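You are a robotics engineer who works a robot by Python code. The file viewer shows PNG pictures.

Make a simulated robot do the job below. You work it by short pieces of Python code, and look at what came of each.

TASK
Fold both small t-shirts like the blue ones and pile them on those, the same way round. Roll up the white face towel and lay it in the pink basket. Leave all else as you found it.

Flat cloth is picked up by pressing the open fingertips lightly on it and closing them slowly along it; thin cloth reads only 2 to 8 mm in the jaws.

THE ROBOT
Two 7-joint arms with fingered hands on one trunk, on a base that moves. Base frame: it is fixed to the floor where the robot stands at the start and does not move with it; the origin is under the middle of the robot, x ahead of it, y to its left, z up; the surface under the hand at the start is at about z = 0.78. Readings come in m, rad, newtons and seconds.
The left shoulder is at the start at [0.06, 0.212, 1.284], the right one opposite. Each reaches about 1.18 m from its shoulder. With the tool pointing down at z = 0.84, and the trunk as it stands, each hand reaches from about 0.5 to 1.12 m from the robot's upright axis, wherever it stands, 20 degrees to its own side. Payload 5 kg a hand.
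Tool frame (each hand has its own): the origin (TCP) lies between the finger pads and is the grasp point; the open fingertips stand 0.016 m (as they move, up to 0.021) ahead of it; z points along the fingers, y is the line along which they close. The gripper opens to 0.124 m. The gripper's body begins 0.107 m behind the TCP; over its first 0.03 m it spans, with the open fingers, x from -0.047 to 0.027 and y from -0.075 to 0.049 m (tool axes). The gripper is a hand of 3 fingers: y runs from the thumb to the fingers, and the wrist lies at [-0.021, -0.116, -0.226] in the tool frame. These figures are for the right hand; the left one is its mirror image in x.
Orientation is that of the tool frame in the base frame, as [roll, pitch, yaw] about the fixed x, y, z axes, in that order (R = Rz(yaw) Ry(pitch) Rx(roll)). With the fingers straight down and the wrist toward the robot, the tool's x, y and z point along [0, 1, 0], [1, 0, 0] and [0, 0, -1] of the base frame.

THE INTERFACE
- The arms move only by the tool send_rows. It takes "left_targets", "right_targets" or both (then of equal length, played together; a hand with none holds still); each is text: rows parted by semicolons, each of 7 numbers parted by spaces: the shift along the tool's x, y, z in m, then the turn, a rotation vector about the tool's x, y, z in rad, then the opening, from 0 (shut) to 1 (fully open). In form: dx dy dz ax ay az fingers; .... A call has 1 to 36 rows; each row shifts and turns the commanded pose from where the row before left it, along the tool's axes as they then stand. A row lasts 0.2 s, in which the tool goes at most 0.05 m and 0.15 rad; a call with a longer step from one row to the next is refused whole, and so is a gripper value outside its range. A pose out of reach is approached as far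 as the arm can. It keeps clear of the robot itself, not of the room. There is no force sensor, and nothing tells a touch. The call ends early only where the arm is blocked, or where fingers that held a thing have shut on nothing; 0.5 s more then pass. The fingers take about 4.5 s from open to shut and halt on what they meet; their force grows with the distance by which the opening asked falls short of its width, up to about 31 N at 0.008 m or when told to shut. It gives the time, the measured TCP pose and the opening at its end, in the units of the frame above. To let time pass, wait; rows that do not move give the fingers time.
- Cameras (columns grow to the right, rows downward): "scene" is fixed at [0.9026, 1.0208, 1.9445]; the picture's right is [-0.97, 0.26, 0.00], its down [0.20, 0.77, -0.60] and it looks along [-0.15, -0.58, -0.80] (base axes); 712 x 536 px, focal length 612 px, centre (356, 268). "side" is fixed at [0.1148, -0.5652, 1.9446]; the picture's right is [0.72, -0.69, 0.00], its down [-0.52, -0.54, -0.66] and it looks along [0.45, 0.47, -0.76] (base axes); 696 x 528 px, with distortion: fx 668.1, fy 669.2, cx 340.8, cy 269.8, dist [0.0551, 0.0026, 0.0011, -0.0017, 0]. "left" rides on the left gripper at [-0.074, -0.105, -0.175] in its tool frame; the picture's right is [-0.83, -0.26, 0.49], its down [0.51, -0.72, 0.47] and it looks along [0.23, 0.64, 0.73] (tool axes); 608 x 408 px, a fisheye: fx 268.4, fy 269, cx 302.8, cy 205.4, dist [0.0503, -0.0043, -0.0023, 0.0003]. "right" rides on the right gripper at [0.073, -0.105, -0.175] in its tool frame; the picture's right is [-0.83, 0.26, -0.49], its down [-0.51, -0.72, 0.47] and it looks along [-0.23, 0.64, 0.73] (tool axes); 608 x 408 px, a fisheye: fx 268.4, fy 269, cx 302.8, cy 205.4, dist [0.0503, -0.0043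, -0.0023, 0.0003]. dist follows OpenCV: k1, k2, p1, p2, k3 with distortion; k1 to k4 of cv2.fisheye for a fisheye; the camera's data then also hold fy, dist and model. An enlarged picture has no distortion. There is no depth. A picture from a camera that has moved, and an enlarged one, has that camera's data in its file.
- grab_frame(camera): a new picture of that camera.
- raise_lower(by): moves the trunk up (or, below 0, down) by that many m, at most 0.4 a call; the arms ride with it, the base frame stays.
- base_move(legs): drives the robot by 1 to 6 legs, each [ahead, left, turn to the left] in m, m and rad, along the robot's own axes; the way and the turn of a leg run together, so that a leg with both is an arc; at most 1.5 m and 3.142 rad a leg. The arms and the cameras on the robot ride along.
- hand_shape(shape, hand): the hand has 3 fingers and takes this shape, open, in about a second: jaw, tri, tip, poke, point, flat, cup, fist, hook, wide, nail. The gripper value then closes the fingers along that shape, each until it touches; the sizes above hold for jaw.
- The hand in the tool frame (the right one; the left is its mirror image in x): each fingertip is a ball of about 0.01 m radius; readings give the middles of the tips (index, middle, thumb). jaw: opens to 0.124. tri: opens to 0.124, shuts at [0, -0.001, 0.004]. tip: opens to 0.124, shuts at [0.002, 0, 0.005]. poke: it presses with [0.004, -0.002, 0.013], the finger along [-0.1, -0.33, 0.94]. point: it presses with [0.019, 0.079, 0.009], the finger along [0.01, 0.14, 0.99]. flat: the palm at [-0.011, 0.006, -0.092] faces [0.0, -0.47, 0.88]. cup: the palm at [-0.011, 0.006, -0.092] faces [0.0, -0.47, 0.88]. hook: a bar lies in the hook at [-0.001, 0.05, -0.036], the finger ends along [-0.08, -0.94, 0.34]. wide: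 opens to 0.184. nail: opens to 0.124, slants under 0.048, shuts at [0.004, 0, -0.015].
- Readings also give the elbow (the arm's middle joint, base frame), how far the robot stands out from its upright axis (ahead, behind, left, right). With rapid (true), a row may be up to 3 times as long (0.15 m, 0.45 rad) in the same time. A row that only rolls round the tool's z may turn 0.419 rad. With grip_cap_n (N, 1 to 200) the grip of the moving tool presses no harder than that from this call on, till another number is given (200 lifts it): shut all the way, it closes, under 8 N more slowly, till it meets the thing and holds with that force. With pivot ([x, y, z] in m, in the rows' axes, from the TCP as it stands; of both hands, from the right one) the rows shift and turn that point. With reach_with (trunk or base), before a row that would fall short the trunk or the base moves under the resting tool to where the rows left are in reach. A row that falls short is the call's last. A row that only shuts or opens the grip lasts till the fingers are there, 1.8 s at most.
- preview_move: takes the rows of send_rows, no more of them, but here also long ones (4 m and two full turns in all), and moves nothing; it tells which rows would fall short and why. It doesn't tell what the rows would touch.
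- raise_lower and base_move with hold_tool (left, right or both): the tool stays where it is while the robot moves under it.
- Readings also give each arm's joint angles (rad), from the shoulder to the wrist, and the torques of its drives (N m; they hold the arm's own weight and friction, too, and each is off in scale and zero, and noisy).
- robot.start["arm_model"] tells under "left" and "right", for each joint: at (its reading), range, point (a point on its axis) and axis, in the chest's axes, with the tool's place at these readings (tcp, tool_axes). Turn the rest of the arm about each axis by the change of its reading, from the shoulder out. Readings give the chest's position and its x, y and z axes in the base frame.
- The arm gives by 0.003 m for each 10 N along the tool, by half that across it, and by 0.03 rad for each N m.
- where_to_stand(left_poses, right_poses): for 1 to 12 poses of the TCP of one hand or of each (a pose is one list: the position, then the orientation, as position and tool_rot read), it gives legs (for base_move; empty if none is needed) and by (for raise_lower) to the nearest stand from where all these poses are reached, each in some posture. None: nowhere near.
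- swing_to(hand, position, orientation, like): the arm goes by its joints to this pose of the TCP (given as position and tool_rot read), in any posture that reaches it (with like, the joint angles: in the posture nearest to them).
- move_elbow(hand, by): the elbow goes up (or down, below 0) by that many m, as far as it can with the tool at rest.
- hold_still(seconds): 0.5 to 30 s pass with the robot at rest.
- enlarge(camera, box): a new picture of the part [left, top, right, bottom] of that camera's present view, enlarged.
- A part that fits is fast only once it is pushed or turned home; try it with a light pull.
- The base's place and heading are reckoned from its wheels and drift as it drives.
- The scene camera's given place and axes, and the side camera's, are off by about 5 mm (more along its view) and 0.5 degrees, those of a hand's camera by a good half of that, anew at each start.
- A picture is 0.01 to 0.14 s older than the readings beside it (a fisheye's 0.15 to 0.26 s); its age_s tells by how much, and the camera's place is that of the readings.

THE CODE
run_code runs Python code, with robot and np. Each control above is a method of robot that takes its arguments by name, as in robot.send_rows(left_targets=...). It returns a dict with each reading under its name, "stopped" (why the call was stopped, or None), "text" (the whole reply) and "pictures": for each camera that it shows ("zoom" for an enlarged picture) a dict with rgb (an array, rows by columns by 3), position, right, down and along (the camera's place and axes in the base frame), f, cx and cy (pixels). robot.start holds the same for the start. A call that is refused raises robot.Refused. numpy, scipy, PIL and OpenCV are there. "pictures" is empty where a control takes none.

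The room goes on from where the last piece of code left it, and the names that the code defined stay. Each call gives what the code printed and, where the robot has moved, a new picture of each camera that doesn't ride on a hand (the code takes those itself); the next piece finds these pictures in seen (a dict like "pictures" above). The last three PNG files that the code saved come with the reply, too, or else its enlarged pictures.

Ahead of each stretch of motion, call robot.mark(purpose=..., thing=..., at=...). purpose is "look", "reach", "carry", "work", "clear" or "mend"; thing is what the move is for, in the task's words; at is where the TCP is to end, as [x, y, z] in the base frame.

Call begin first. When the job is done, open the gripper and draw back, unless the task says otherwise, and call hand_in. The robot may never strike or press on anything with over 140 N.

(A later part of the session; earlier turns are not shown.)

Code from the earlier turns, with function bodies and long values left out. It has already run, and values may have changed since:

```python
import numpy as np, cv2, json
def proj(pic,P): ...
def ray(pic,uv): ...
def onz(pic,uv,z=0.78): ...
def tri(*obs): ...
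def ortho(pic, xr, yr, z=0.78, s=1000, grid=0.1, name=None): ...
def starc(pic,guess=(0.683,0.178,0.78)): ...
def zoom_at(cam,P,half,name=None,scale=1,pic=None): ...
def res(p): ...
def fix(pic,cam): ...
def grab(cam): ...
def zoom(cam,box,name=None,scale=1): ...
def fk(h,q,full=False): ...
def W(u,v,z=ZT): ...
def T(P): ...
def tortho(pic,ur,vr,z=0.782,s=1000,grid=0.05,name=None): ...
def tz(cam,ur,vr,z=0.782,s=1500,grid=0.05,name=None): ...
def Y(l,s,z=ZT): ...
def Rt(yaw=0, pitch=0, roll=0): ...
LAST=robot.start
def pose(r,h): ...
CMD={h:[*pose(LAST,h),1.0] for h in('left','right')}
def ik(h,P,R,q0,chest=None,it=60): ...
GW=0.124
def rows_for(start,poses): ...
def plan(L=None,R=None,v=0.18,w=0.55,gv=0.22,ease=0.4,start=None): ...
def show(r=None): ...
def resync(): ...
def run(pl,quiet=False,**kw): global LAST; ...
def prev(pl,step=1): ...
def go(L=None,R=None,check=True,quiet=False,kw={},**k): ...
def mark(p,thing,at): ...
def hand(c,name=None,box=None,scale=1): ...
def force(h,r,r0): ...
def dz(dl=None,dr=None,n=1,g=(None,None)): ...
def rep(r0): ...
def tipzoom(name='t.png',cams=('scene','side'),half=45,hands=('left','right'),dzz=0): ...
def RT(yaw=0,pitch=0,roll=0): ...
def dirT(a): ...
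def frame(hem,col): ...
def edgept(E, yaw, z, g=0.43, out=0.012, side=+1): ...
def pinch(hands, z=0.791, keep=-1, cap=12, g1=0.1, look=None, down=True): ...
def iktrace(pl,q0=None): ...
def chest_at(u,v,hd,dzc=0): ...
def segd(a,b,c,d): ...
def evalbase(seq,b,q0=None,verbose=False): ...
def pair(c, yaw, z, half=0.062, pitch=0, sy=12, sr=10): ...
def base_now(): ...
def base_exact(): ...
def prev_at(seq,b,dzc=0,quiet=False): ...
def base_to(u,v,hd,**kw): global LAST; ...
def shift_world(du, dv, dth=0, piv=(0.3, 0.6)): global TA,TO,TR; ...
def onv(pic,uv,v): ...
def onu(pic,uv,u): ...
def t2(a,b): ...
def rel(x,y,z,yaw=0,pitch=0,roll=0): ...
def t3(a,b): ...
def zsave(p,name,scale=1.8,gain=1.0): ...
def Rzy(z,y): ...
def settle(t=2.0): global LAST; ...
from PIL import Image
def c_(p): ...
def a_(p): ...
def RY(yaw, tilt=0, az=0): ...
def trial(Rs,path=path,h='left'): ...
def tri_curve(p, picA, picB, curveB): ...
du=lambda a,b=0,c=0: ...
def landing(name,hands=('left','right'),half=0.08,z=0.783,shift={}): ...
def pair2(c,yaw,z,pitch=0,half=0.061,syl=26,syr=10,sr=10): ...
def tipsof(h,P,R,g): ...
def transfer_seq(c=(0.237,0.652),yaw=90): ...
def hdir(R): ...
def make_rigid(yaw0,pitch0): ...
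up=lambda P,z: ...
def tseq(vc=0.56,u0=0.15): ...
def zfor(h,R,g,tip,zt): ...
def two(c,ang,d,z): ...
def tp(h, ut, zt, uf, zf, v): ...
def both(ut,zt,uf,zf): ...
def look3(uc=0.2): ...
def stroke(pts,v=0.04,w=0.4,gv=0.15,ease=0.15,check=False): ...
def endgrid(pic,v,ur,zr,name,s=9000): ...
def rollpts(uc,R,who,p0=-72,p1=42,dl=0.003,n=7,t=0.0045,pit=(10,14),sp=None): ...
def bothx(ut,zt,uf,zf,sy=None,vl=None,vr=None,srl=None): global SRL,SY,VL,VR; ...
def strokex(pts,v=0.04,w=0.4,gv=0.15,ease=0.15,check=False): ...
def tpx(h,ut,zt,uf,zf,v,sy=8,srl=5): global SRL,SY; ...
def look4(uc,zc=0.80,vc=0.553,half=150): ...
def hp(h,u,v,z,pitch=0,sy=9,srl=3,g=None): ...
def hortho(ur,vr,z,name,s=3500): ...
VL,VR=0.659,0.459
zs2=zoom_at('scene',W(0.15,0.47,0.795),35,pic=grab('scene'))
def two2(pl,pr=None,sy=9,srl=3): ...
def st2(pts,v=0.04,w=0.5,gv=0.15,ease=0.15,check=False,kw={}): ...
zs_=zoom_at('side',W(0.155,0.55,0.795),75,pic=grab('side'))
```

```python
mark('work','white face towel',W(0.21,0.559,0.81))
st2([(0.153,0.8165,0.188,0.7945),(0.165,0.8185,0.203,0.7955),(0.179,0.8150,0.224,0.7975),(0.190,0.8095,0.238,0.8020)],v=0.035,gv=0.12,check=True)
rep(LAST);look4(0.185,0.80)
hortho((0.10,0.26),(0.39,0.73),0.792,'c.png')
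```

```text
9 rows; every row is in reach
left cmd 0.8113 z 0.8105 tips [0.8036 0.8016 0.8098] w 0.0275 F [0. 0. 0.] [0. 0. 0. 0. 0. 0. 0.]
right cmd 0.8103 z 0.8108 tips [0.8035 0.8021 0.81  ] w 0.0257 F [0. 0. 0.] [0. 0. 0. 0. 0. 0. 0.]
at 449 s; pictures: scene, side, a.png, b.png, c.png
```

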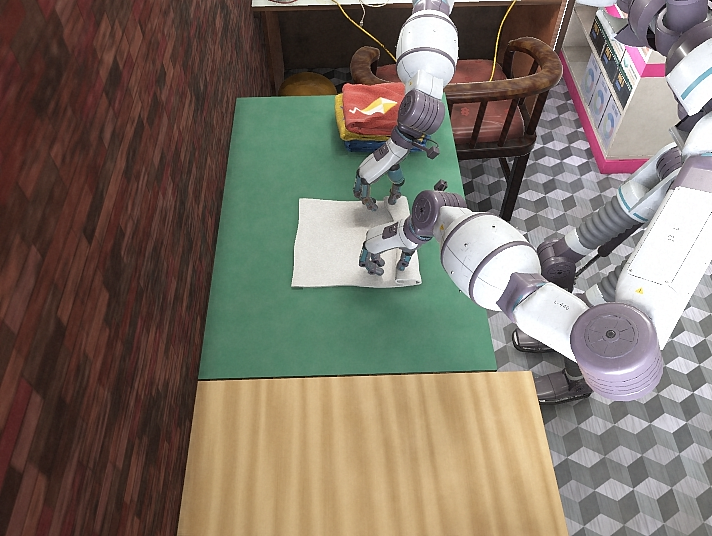

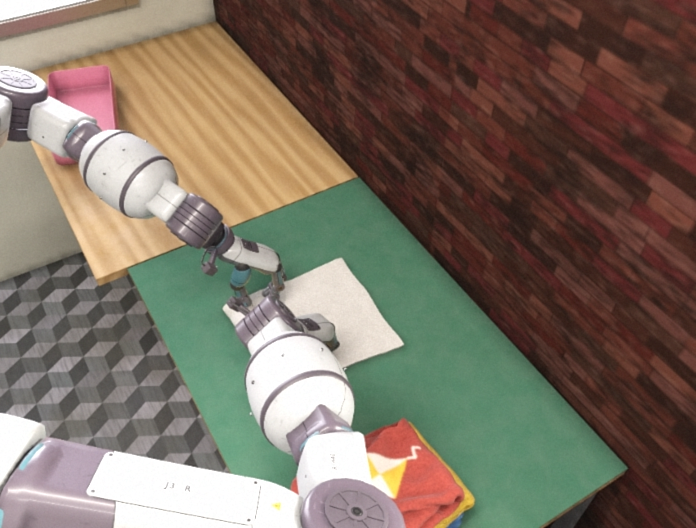

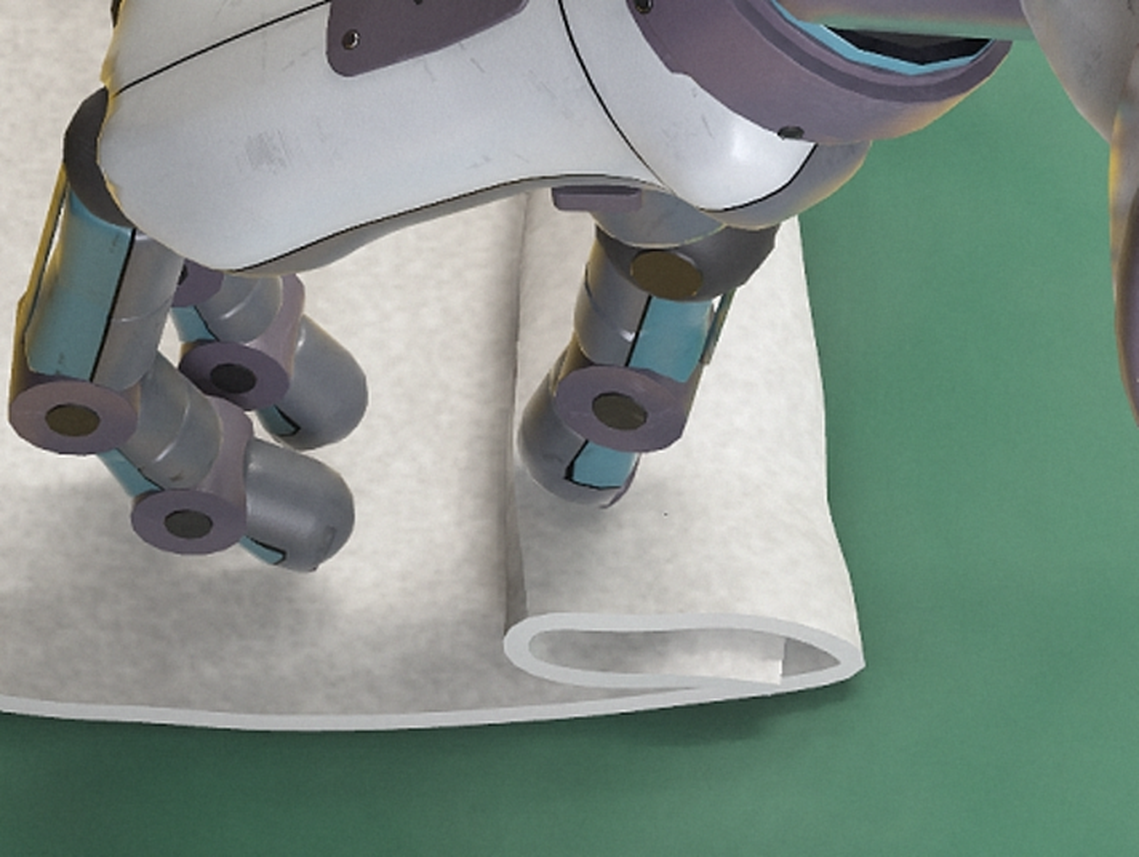

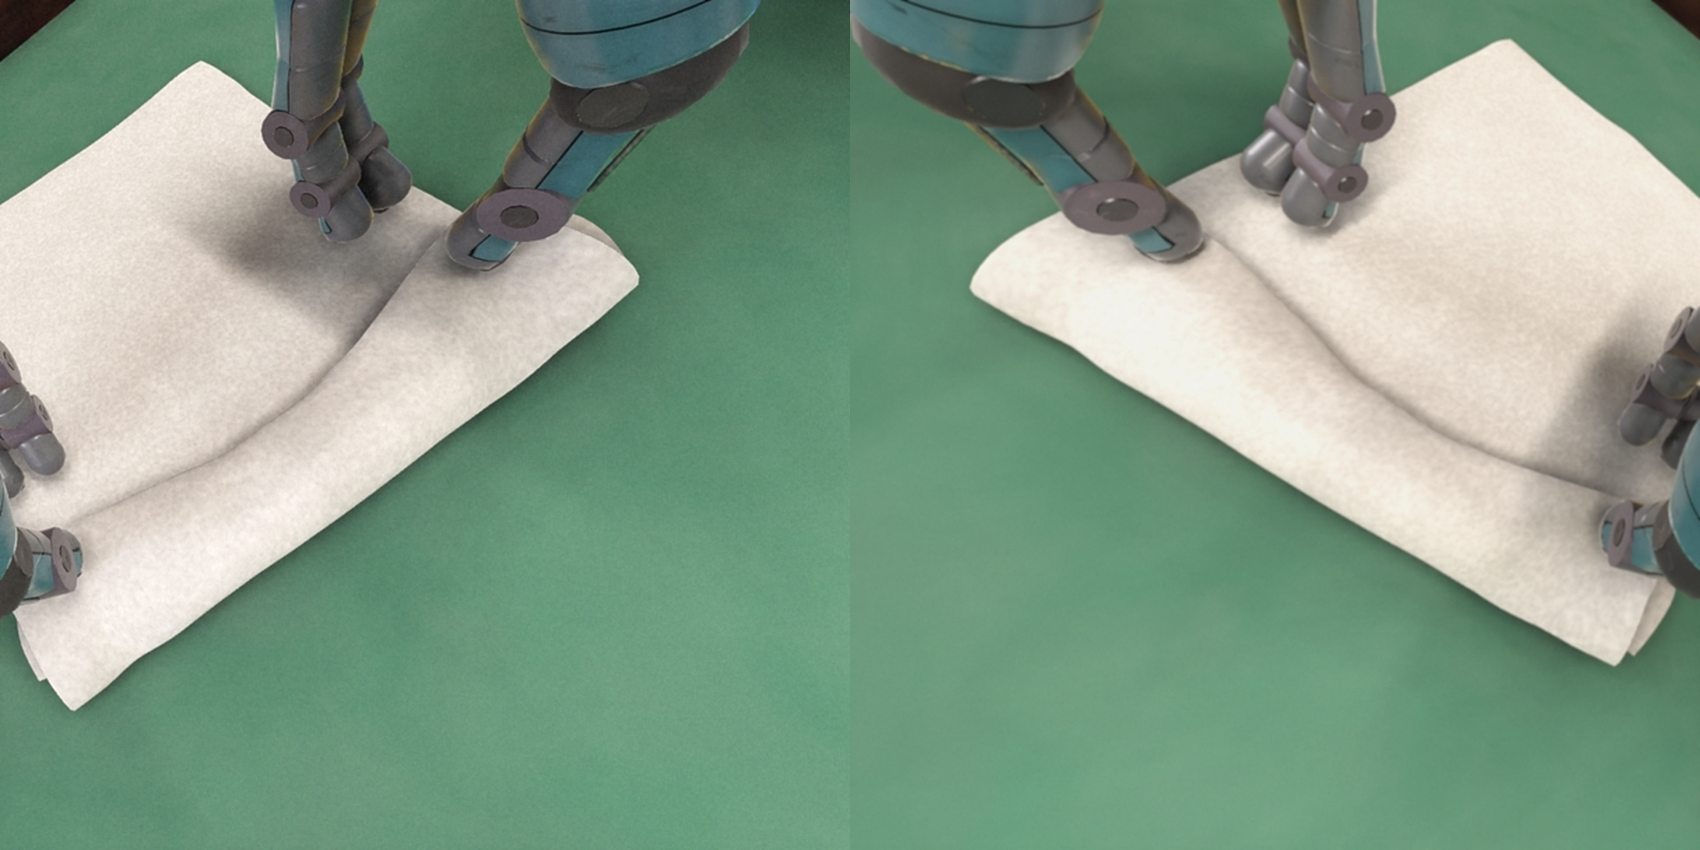

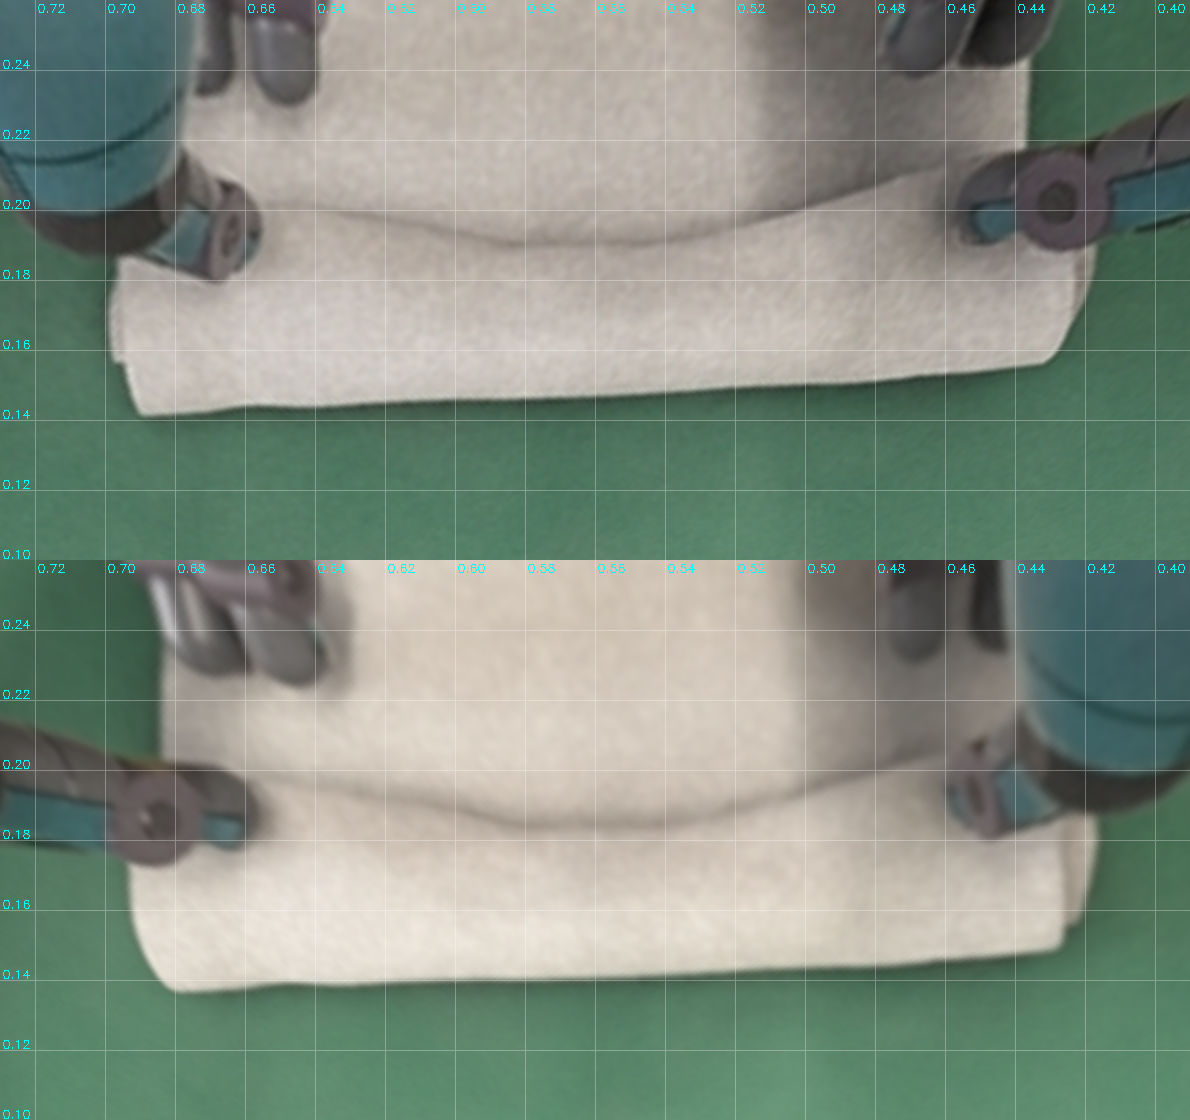

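```python
def one(h,pts,v=0.08,w=0.6,gv=0.2,ease=0.15,sy=9,srl=3):
    B=[tpx(h,*p,VL if h=='left' else VR,sy,srl) for p in pts]
    return go(B if h=='left' else None,B if h=='right' else None,v=v,w=w,gv=gv,ease=ease,check=False,quiet=True)
mark('reach','white face towel',W(0.157,VL,0.81))
one('left',[(0.184,0.820,0.233,0.814),(0.150,0.822,0.203,0.818),(0.129,0.818,0.187,0.812),(0.125,0.808,0.186,0.8000)],v=[0.07,0.10,0.08,0.05])
look4(0.17,0.80)
```

```text
at 451 s; pictures: scene, side, a.png, b.png
```

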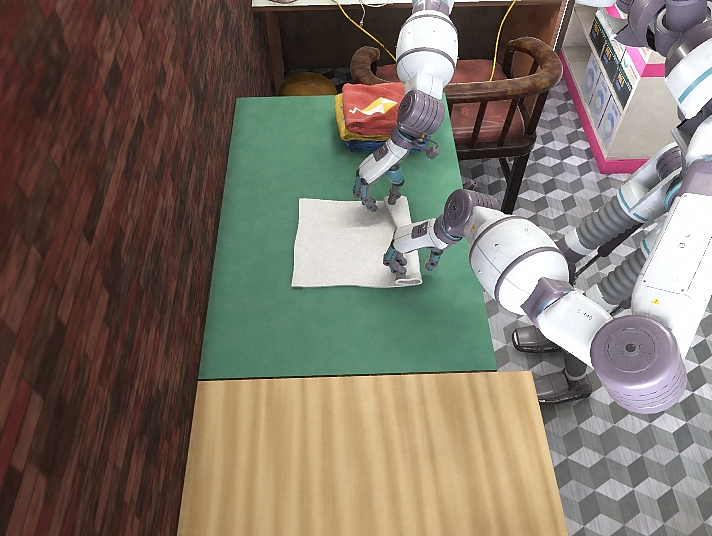

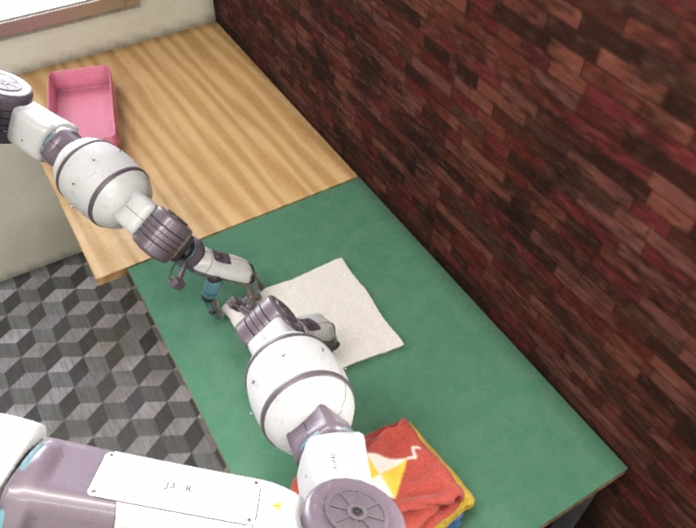

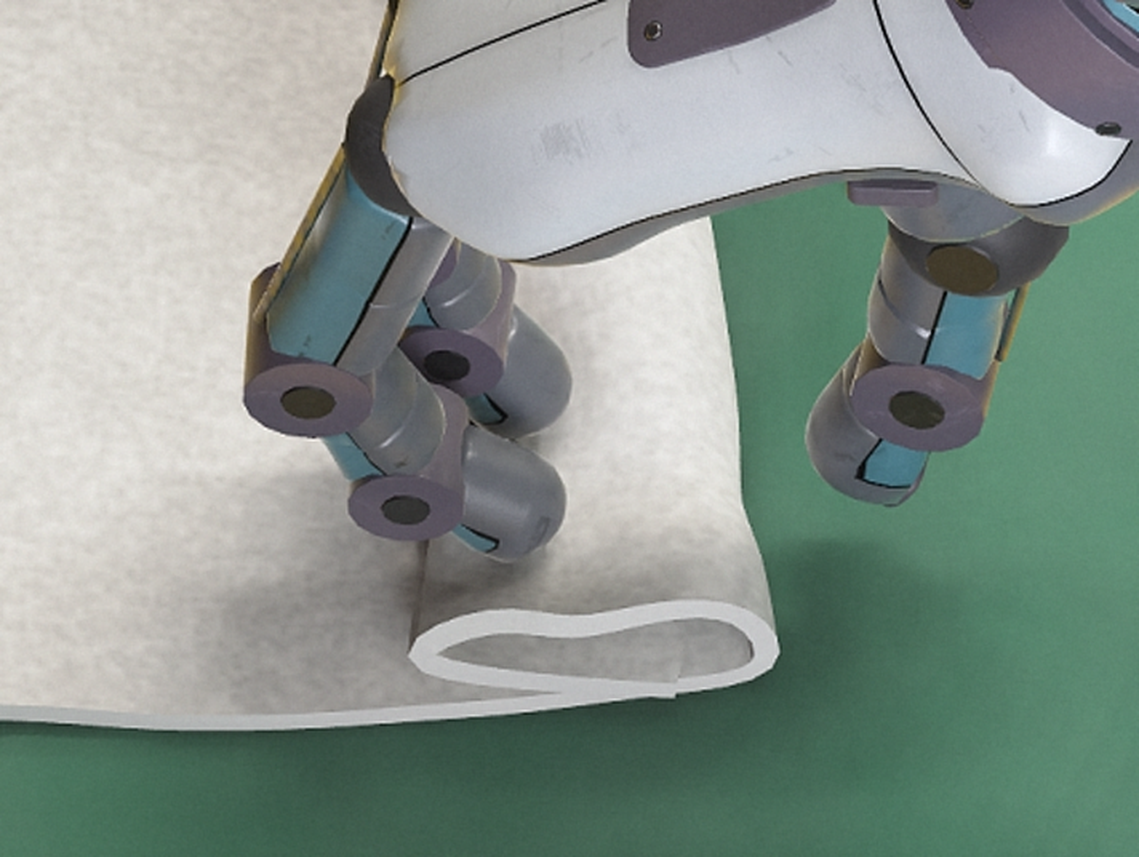

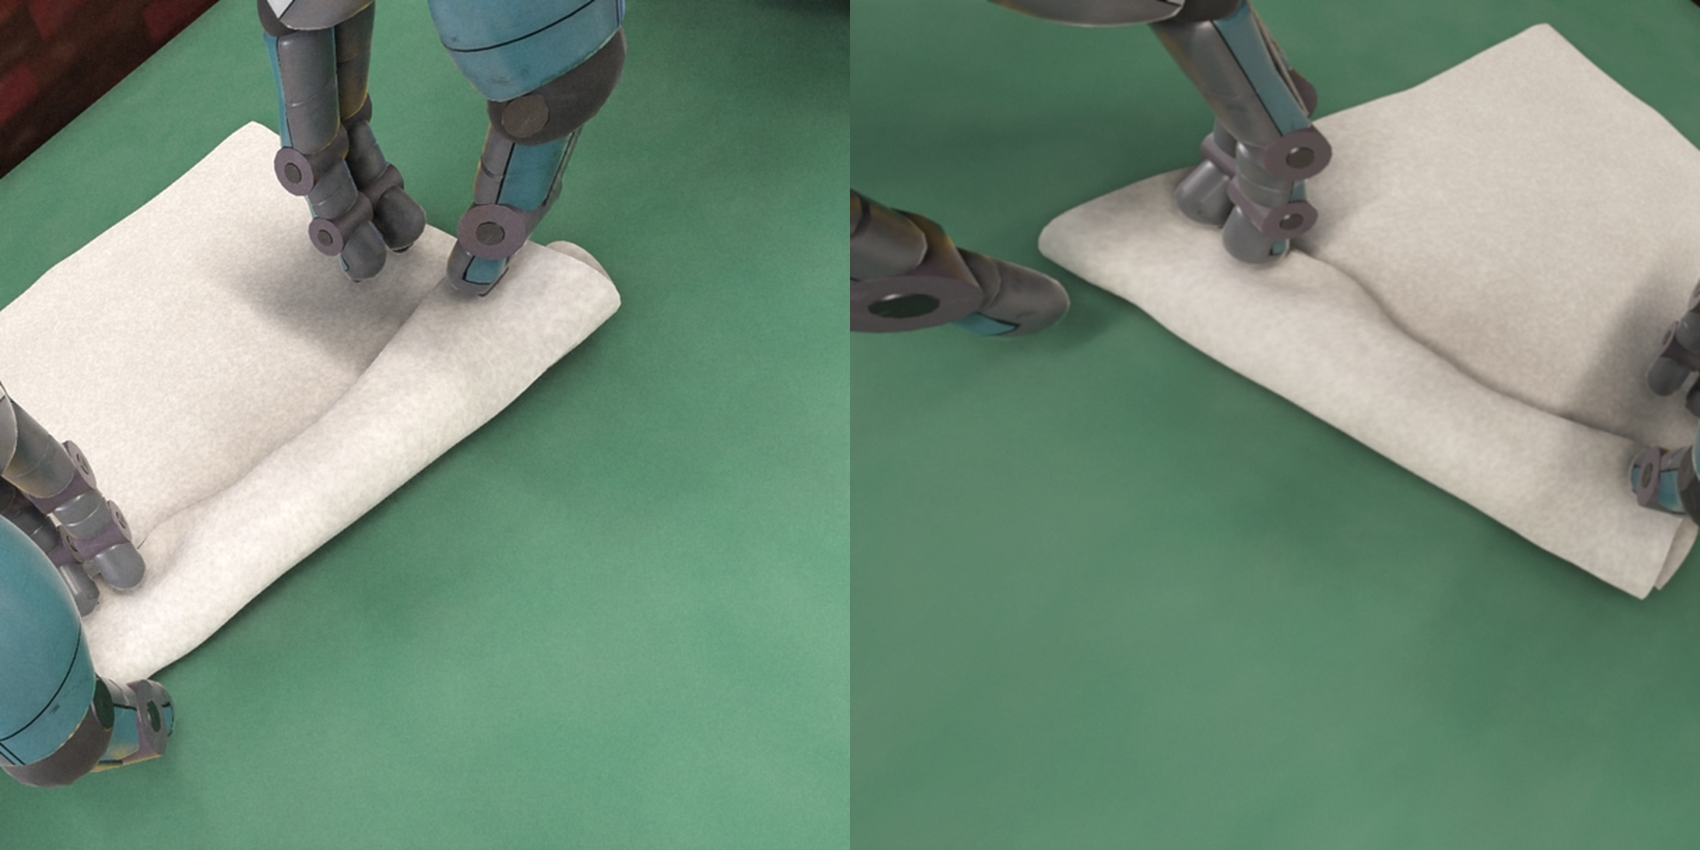

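```python
mark('reach','white face towel',W(0.162,VR,0.81))
one('right',[(0.186,0.820,0.235,0.814),(0.155,0.822,0.208,0.818),(0.135,0.818,0.192,0.812),(0.131,0.808,0.191,0.8000)],v=[0.07,0.10,0.08,0.05])
mark('work','white face towel',W(0.175,0.559,0.808))
def off(p,d): return (p,(p[0]+d,p[1],p[2]+d,p[3]))
st2([off(p,0.005) for p in[(0.125,0.795,0.186,0.7995),(0.127,0.7882,0.186,0.7995),(0.137,0.7882,0.186,0.7995),(0.145,0.7930,0.186,0.7995),(0.151,0.8000,0.186,0.7995),(0.156,0.8065,0.186,0.7998)]],v=0.035,gv=0.13)
rep(LAST);look4(0.175,0.80)
zs_=zoom_at('side',W(0.17,0.55,0.795),75,pic=grab('side')); zsave(zs_,'c.png',1.5,1.0)
```

```text
left cmd 0.8087 z 0.8082 tips [0.8026 0.8001 0.8084] w 0.0194 F [0. 0. 0.] [0. 0. 0. 0. 0. 0. 0.]
right cmd 0.8077 z 0.8087 tips [0.8018 0.8003 0.8092] w 0.023 F [0. 0. 0.] [0. 0. 0. 0. 0. 0. 0.]
at 456 s; pictures: scene, side, a.png, b.png, c.png
```

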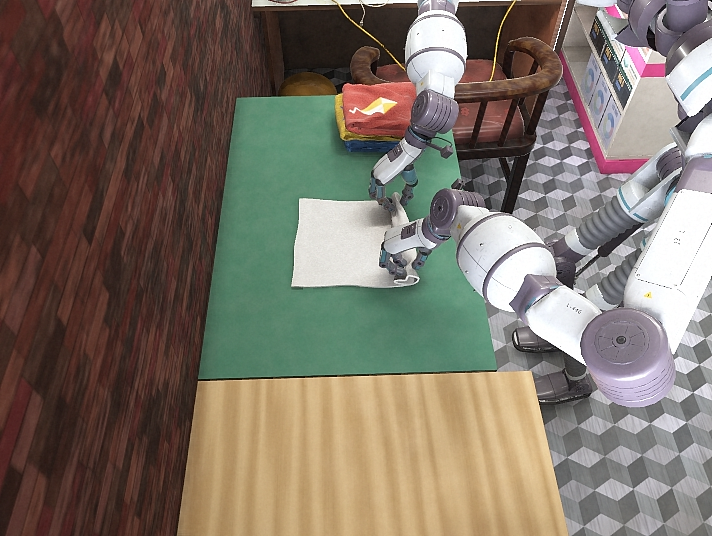

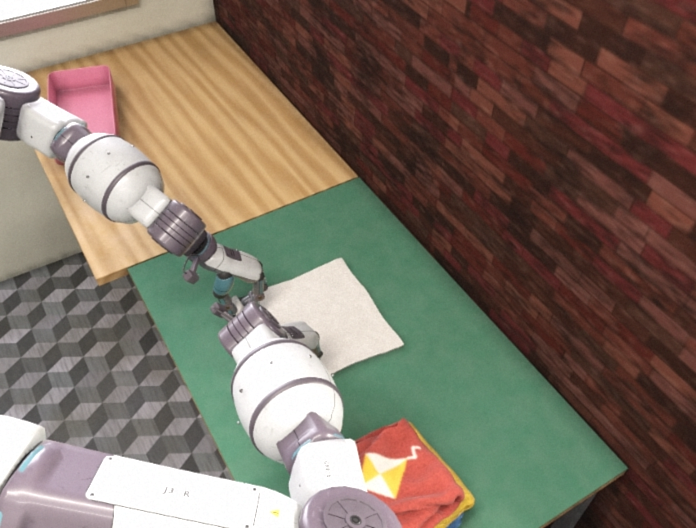

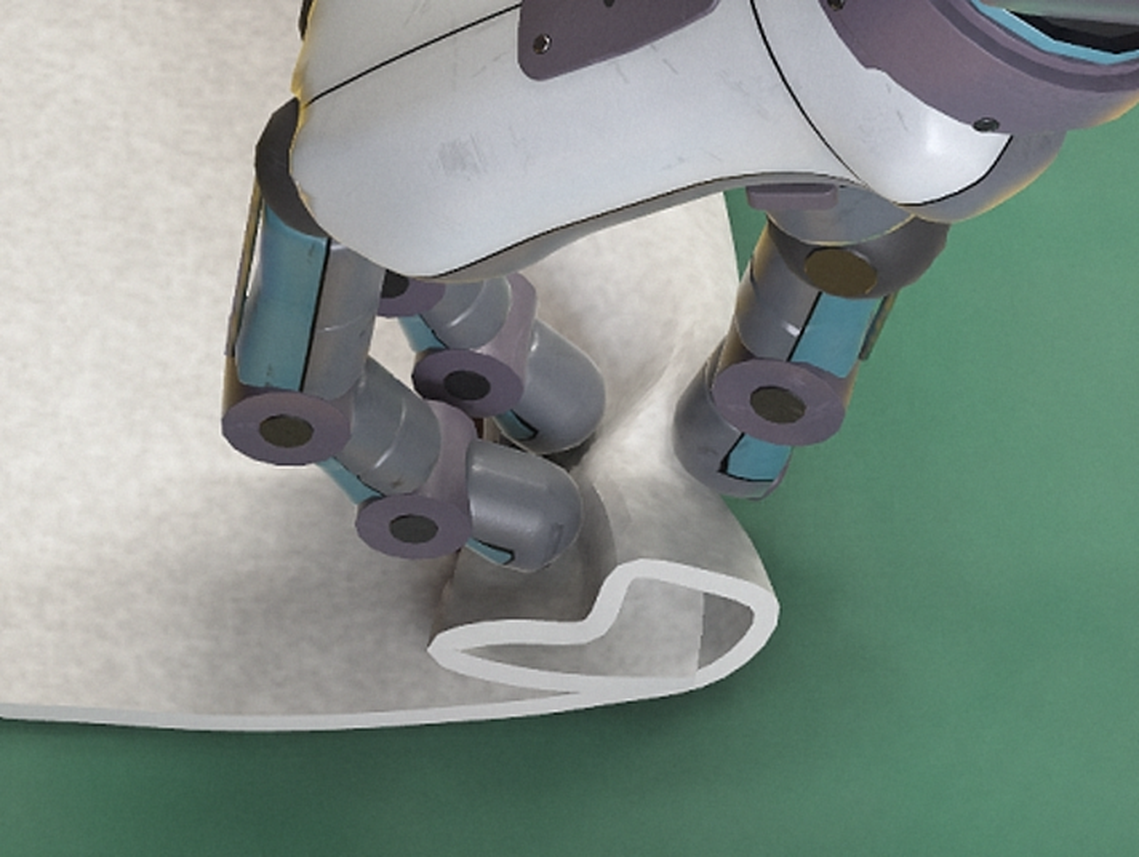

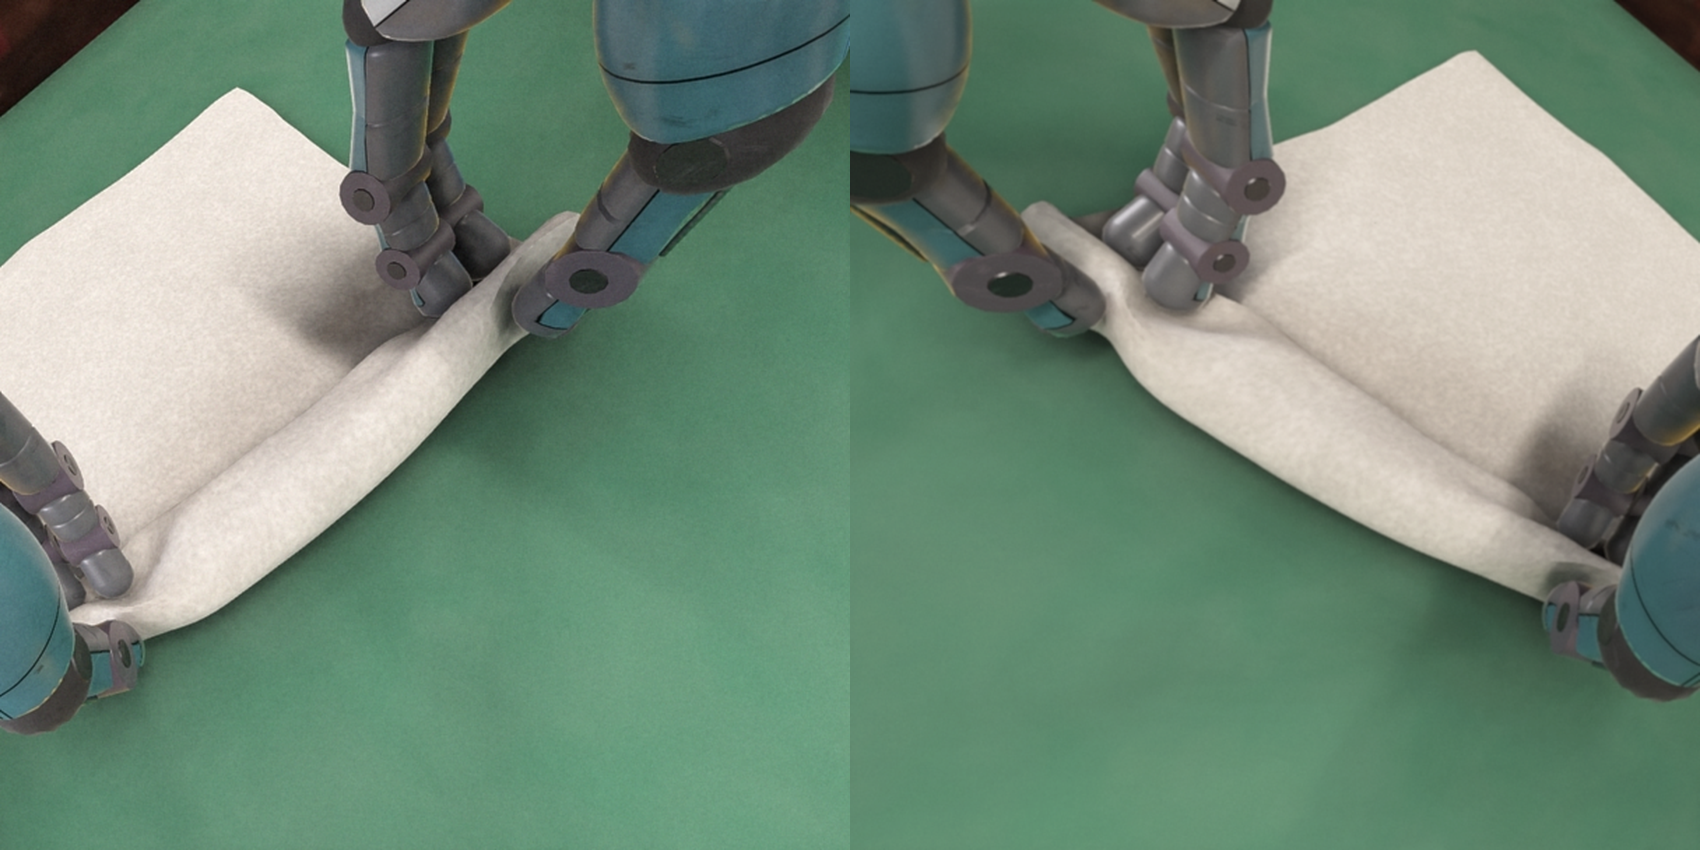

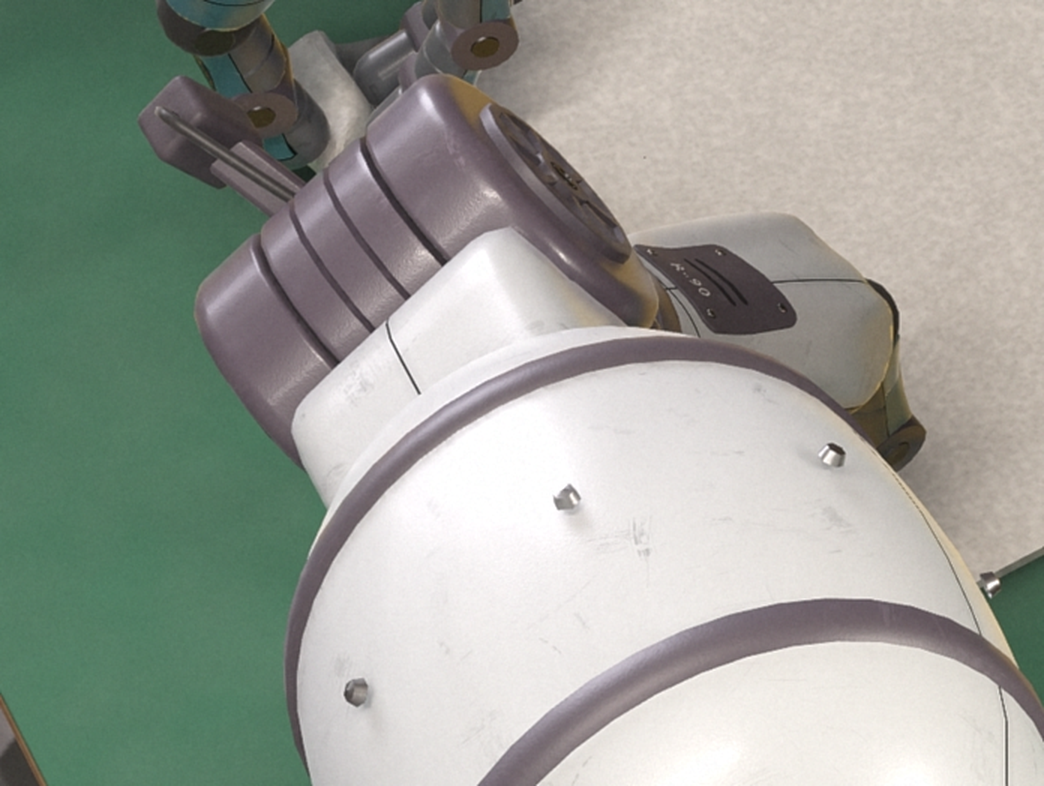

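```python
for h in('left','right'):
    P,R=pose(LAST,h);print(h,LAST[h+'_grip_width'],CMD[h][2]*GW,np.round([T(P+R@np.array(t)) for t in LAST[h+'_fingertips']],4).tolist())
pl_=zoom_at('left',W(0.175,0.47,0.80),55,pic=grab('left')); zsave(pl_,'a.png',1.3,1.2)
pr_=zoom_at('right',W(0.17,0.65,0.80),55,pic=grab('right')); zsave(pr_,'b.png',1.3,0.95)
zs2=zoom_at('scene',W(0.175,0.46,0.80),30,pic=grab('scene')); zsave(zs2,'c.png',1.3,1.0)
```

```text
left 0.0194 0.009438032213650922 [[0.186, 0.6475, 0.8026], [0.1901, 0.6713, 0.8001], [0.1554, 0.6605, 0.8084]]
right 0.023 0.009438032213650884 [[0.1937, 0.4692, 0.8018], [0.1991, 0.4469, 0.8003], [0.1623, 0.4577, 0.8092]]
at 456 s; pictures: a.png, b.png, c.png
```

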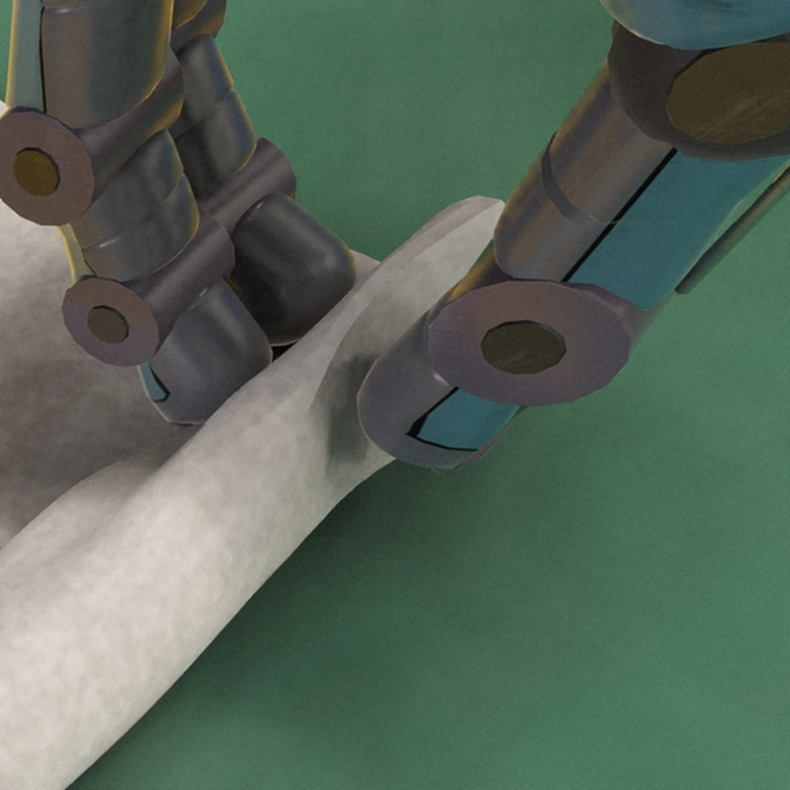

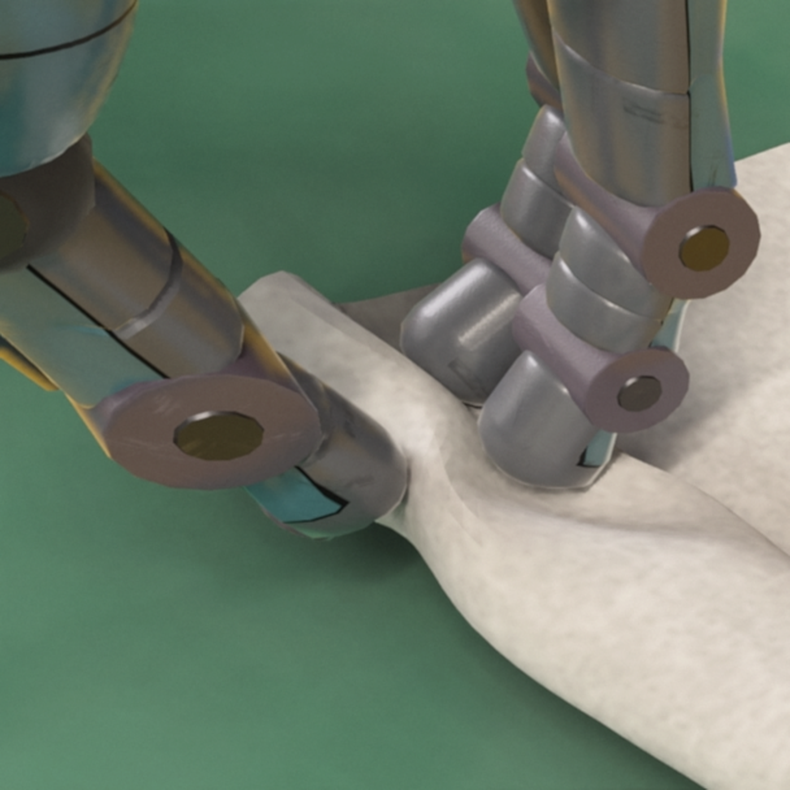

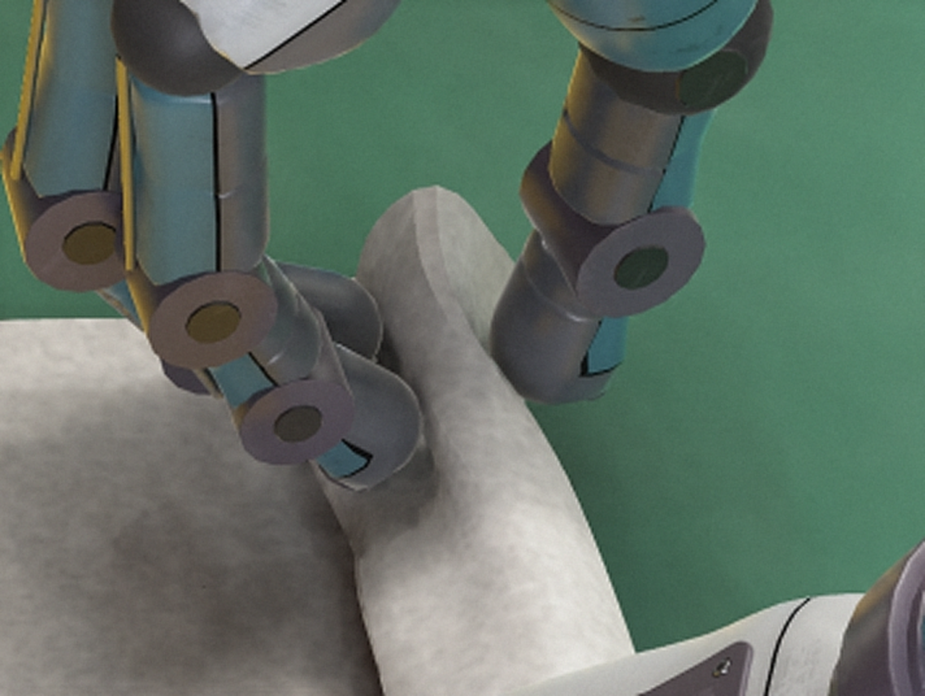

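```python
mark('work','white face towel',W(0.177,0.559,0.803))
st2([off(p,0.006) for p in[(0.148,0.805,0.186,0.7997),(0.143,0.796,0.186,0.7997),(0.146,0.7905,0.186,0.7997),(0.154,0.7915,0.186,0.7997),(0.161,0.7950,0.186,0.7997)]],v=0.03,gv=0.10,w=0.45,kw=dict(grip_cap_n=12))
rep(LAST)
def nipviews(uc,zc=0.80):
    ims=[]
    for cam,vv,half,k in(('scene',0.665,30,1.0),('scene',0.46,28,1.0),('right',0.65,60,0.95),('left',0.47,60,1.2)):
        z=zoom_at(cam,W(uc,vv,zc),half,pic=grab(cam));a=np.clip(z['rgb']*k,0,255).astype(np.uint8)
        hh,ww=a.shape[:2];m=min(hh,ww);a=a[(hh-m)//2:(hh-m)//2+m,(ww-m)//2:(ww-m)//2+m]
        ims.append(np.array(Image.fromarray(a).resize((640,640),Image.LANCZOS)))
    Image.fromarray(np.vstack([np.hstack(ims[:2]),np.hstack(ims[2:])])).save('c.png')
look4(0.175,0.80);nipviews(0.175)
```

```text
left cmd 0.8025 z 0.8012 tips [0.8009 0.8012 0.799 ] w 0.014 F [0. 0. 0.] [0. 0. 0. 0. 0. 0. 0.]
right cmd 0.8015 z 0.8022 tips [0.8023 0.8031 0.7983] w 0.0154 F [0. 0. 0.] [0. 0. 0. 0. 0. 0. 0.]
at 459 s; pictures: scene, side, a.png, b.png, c.png
```

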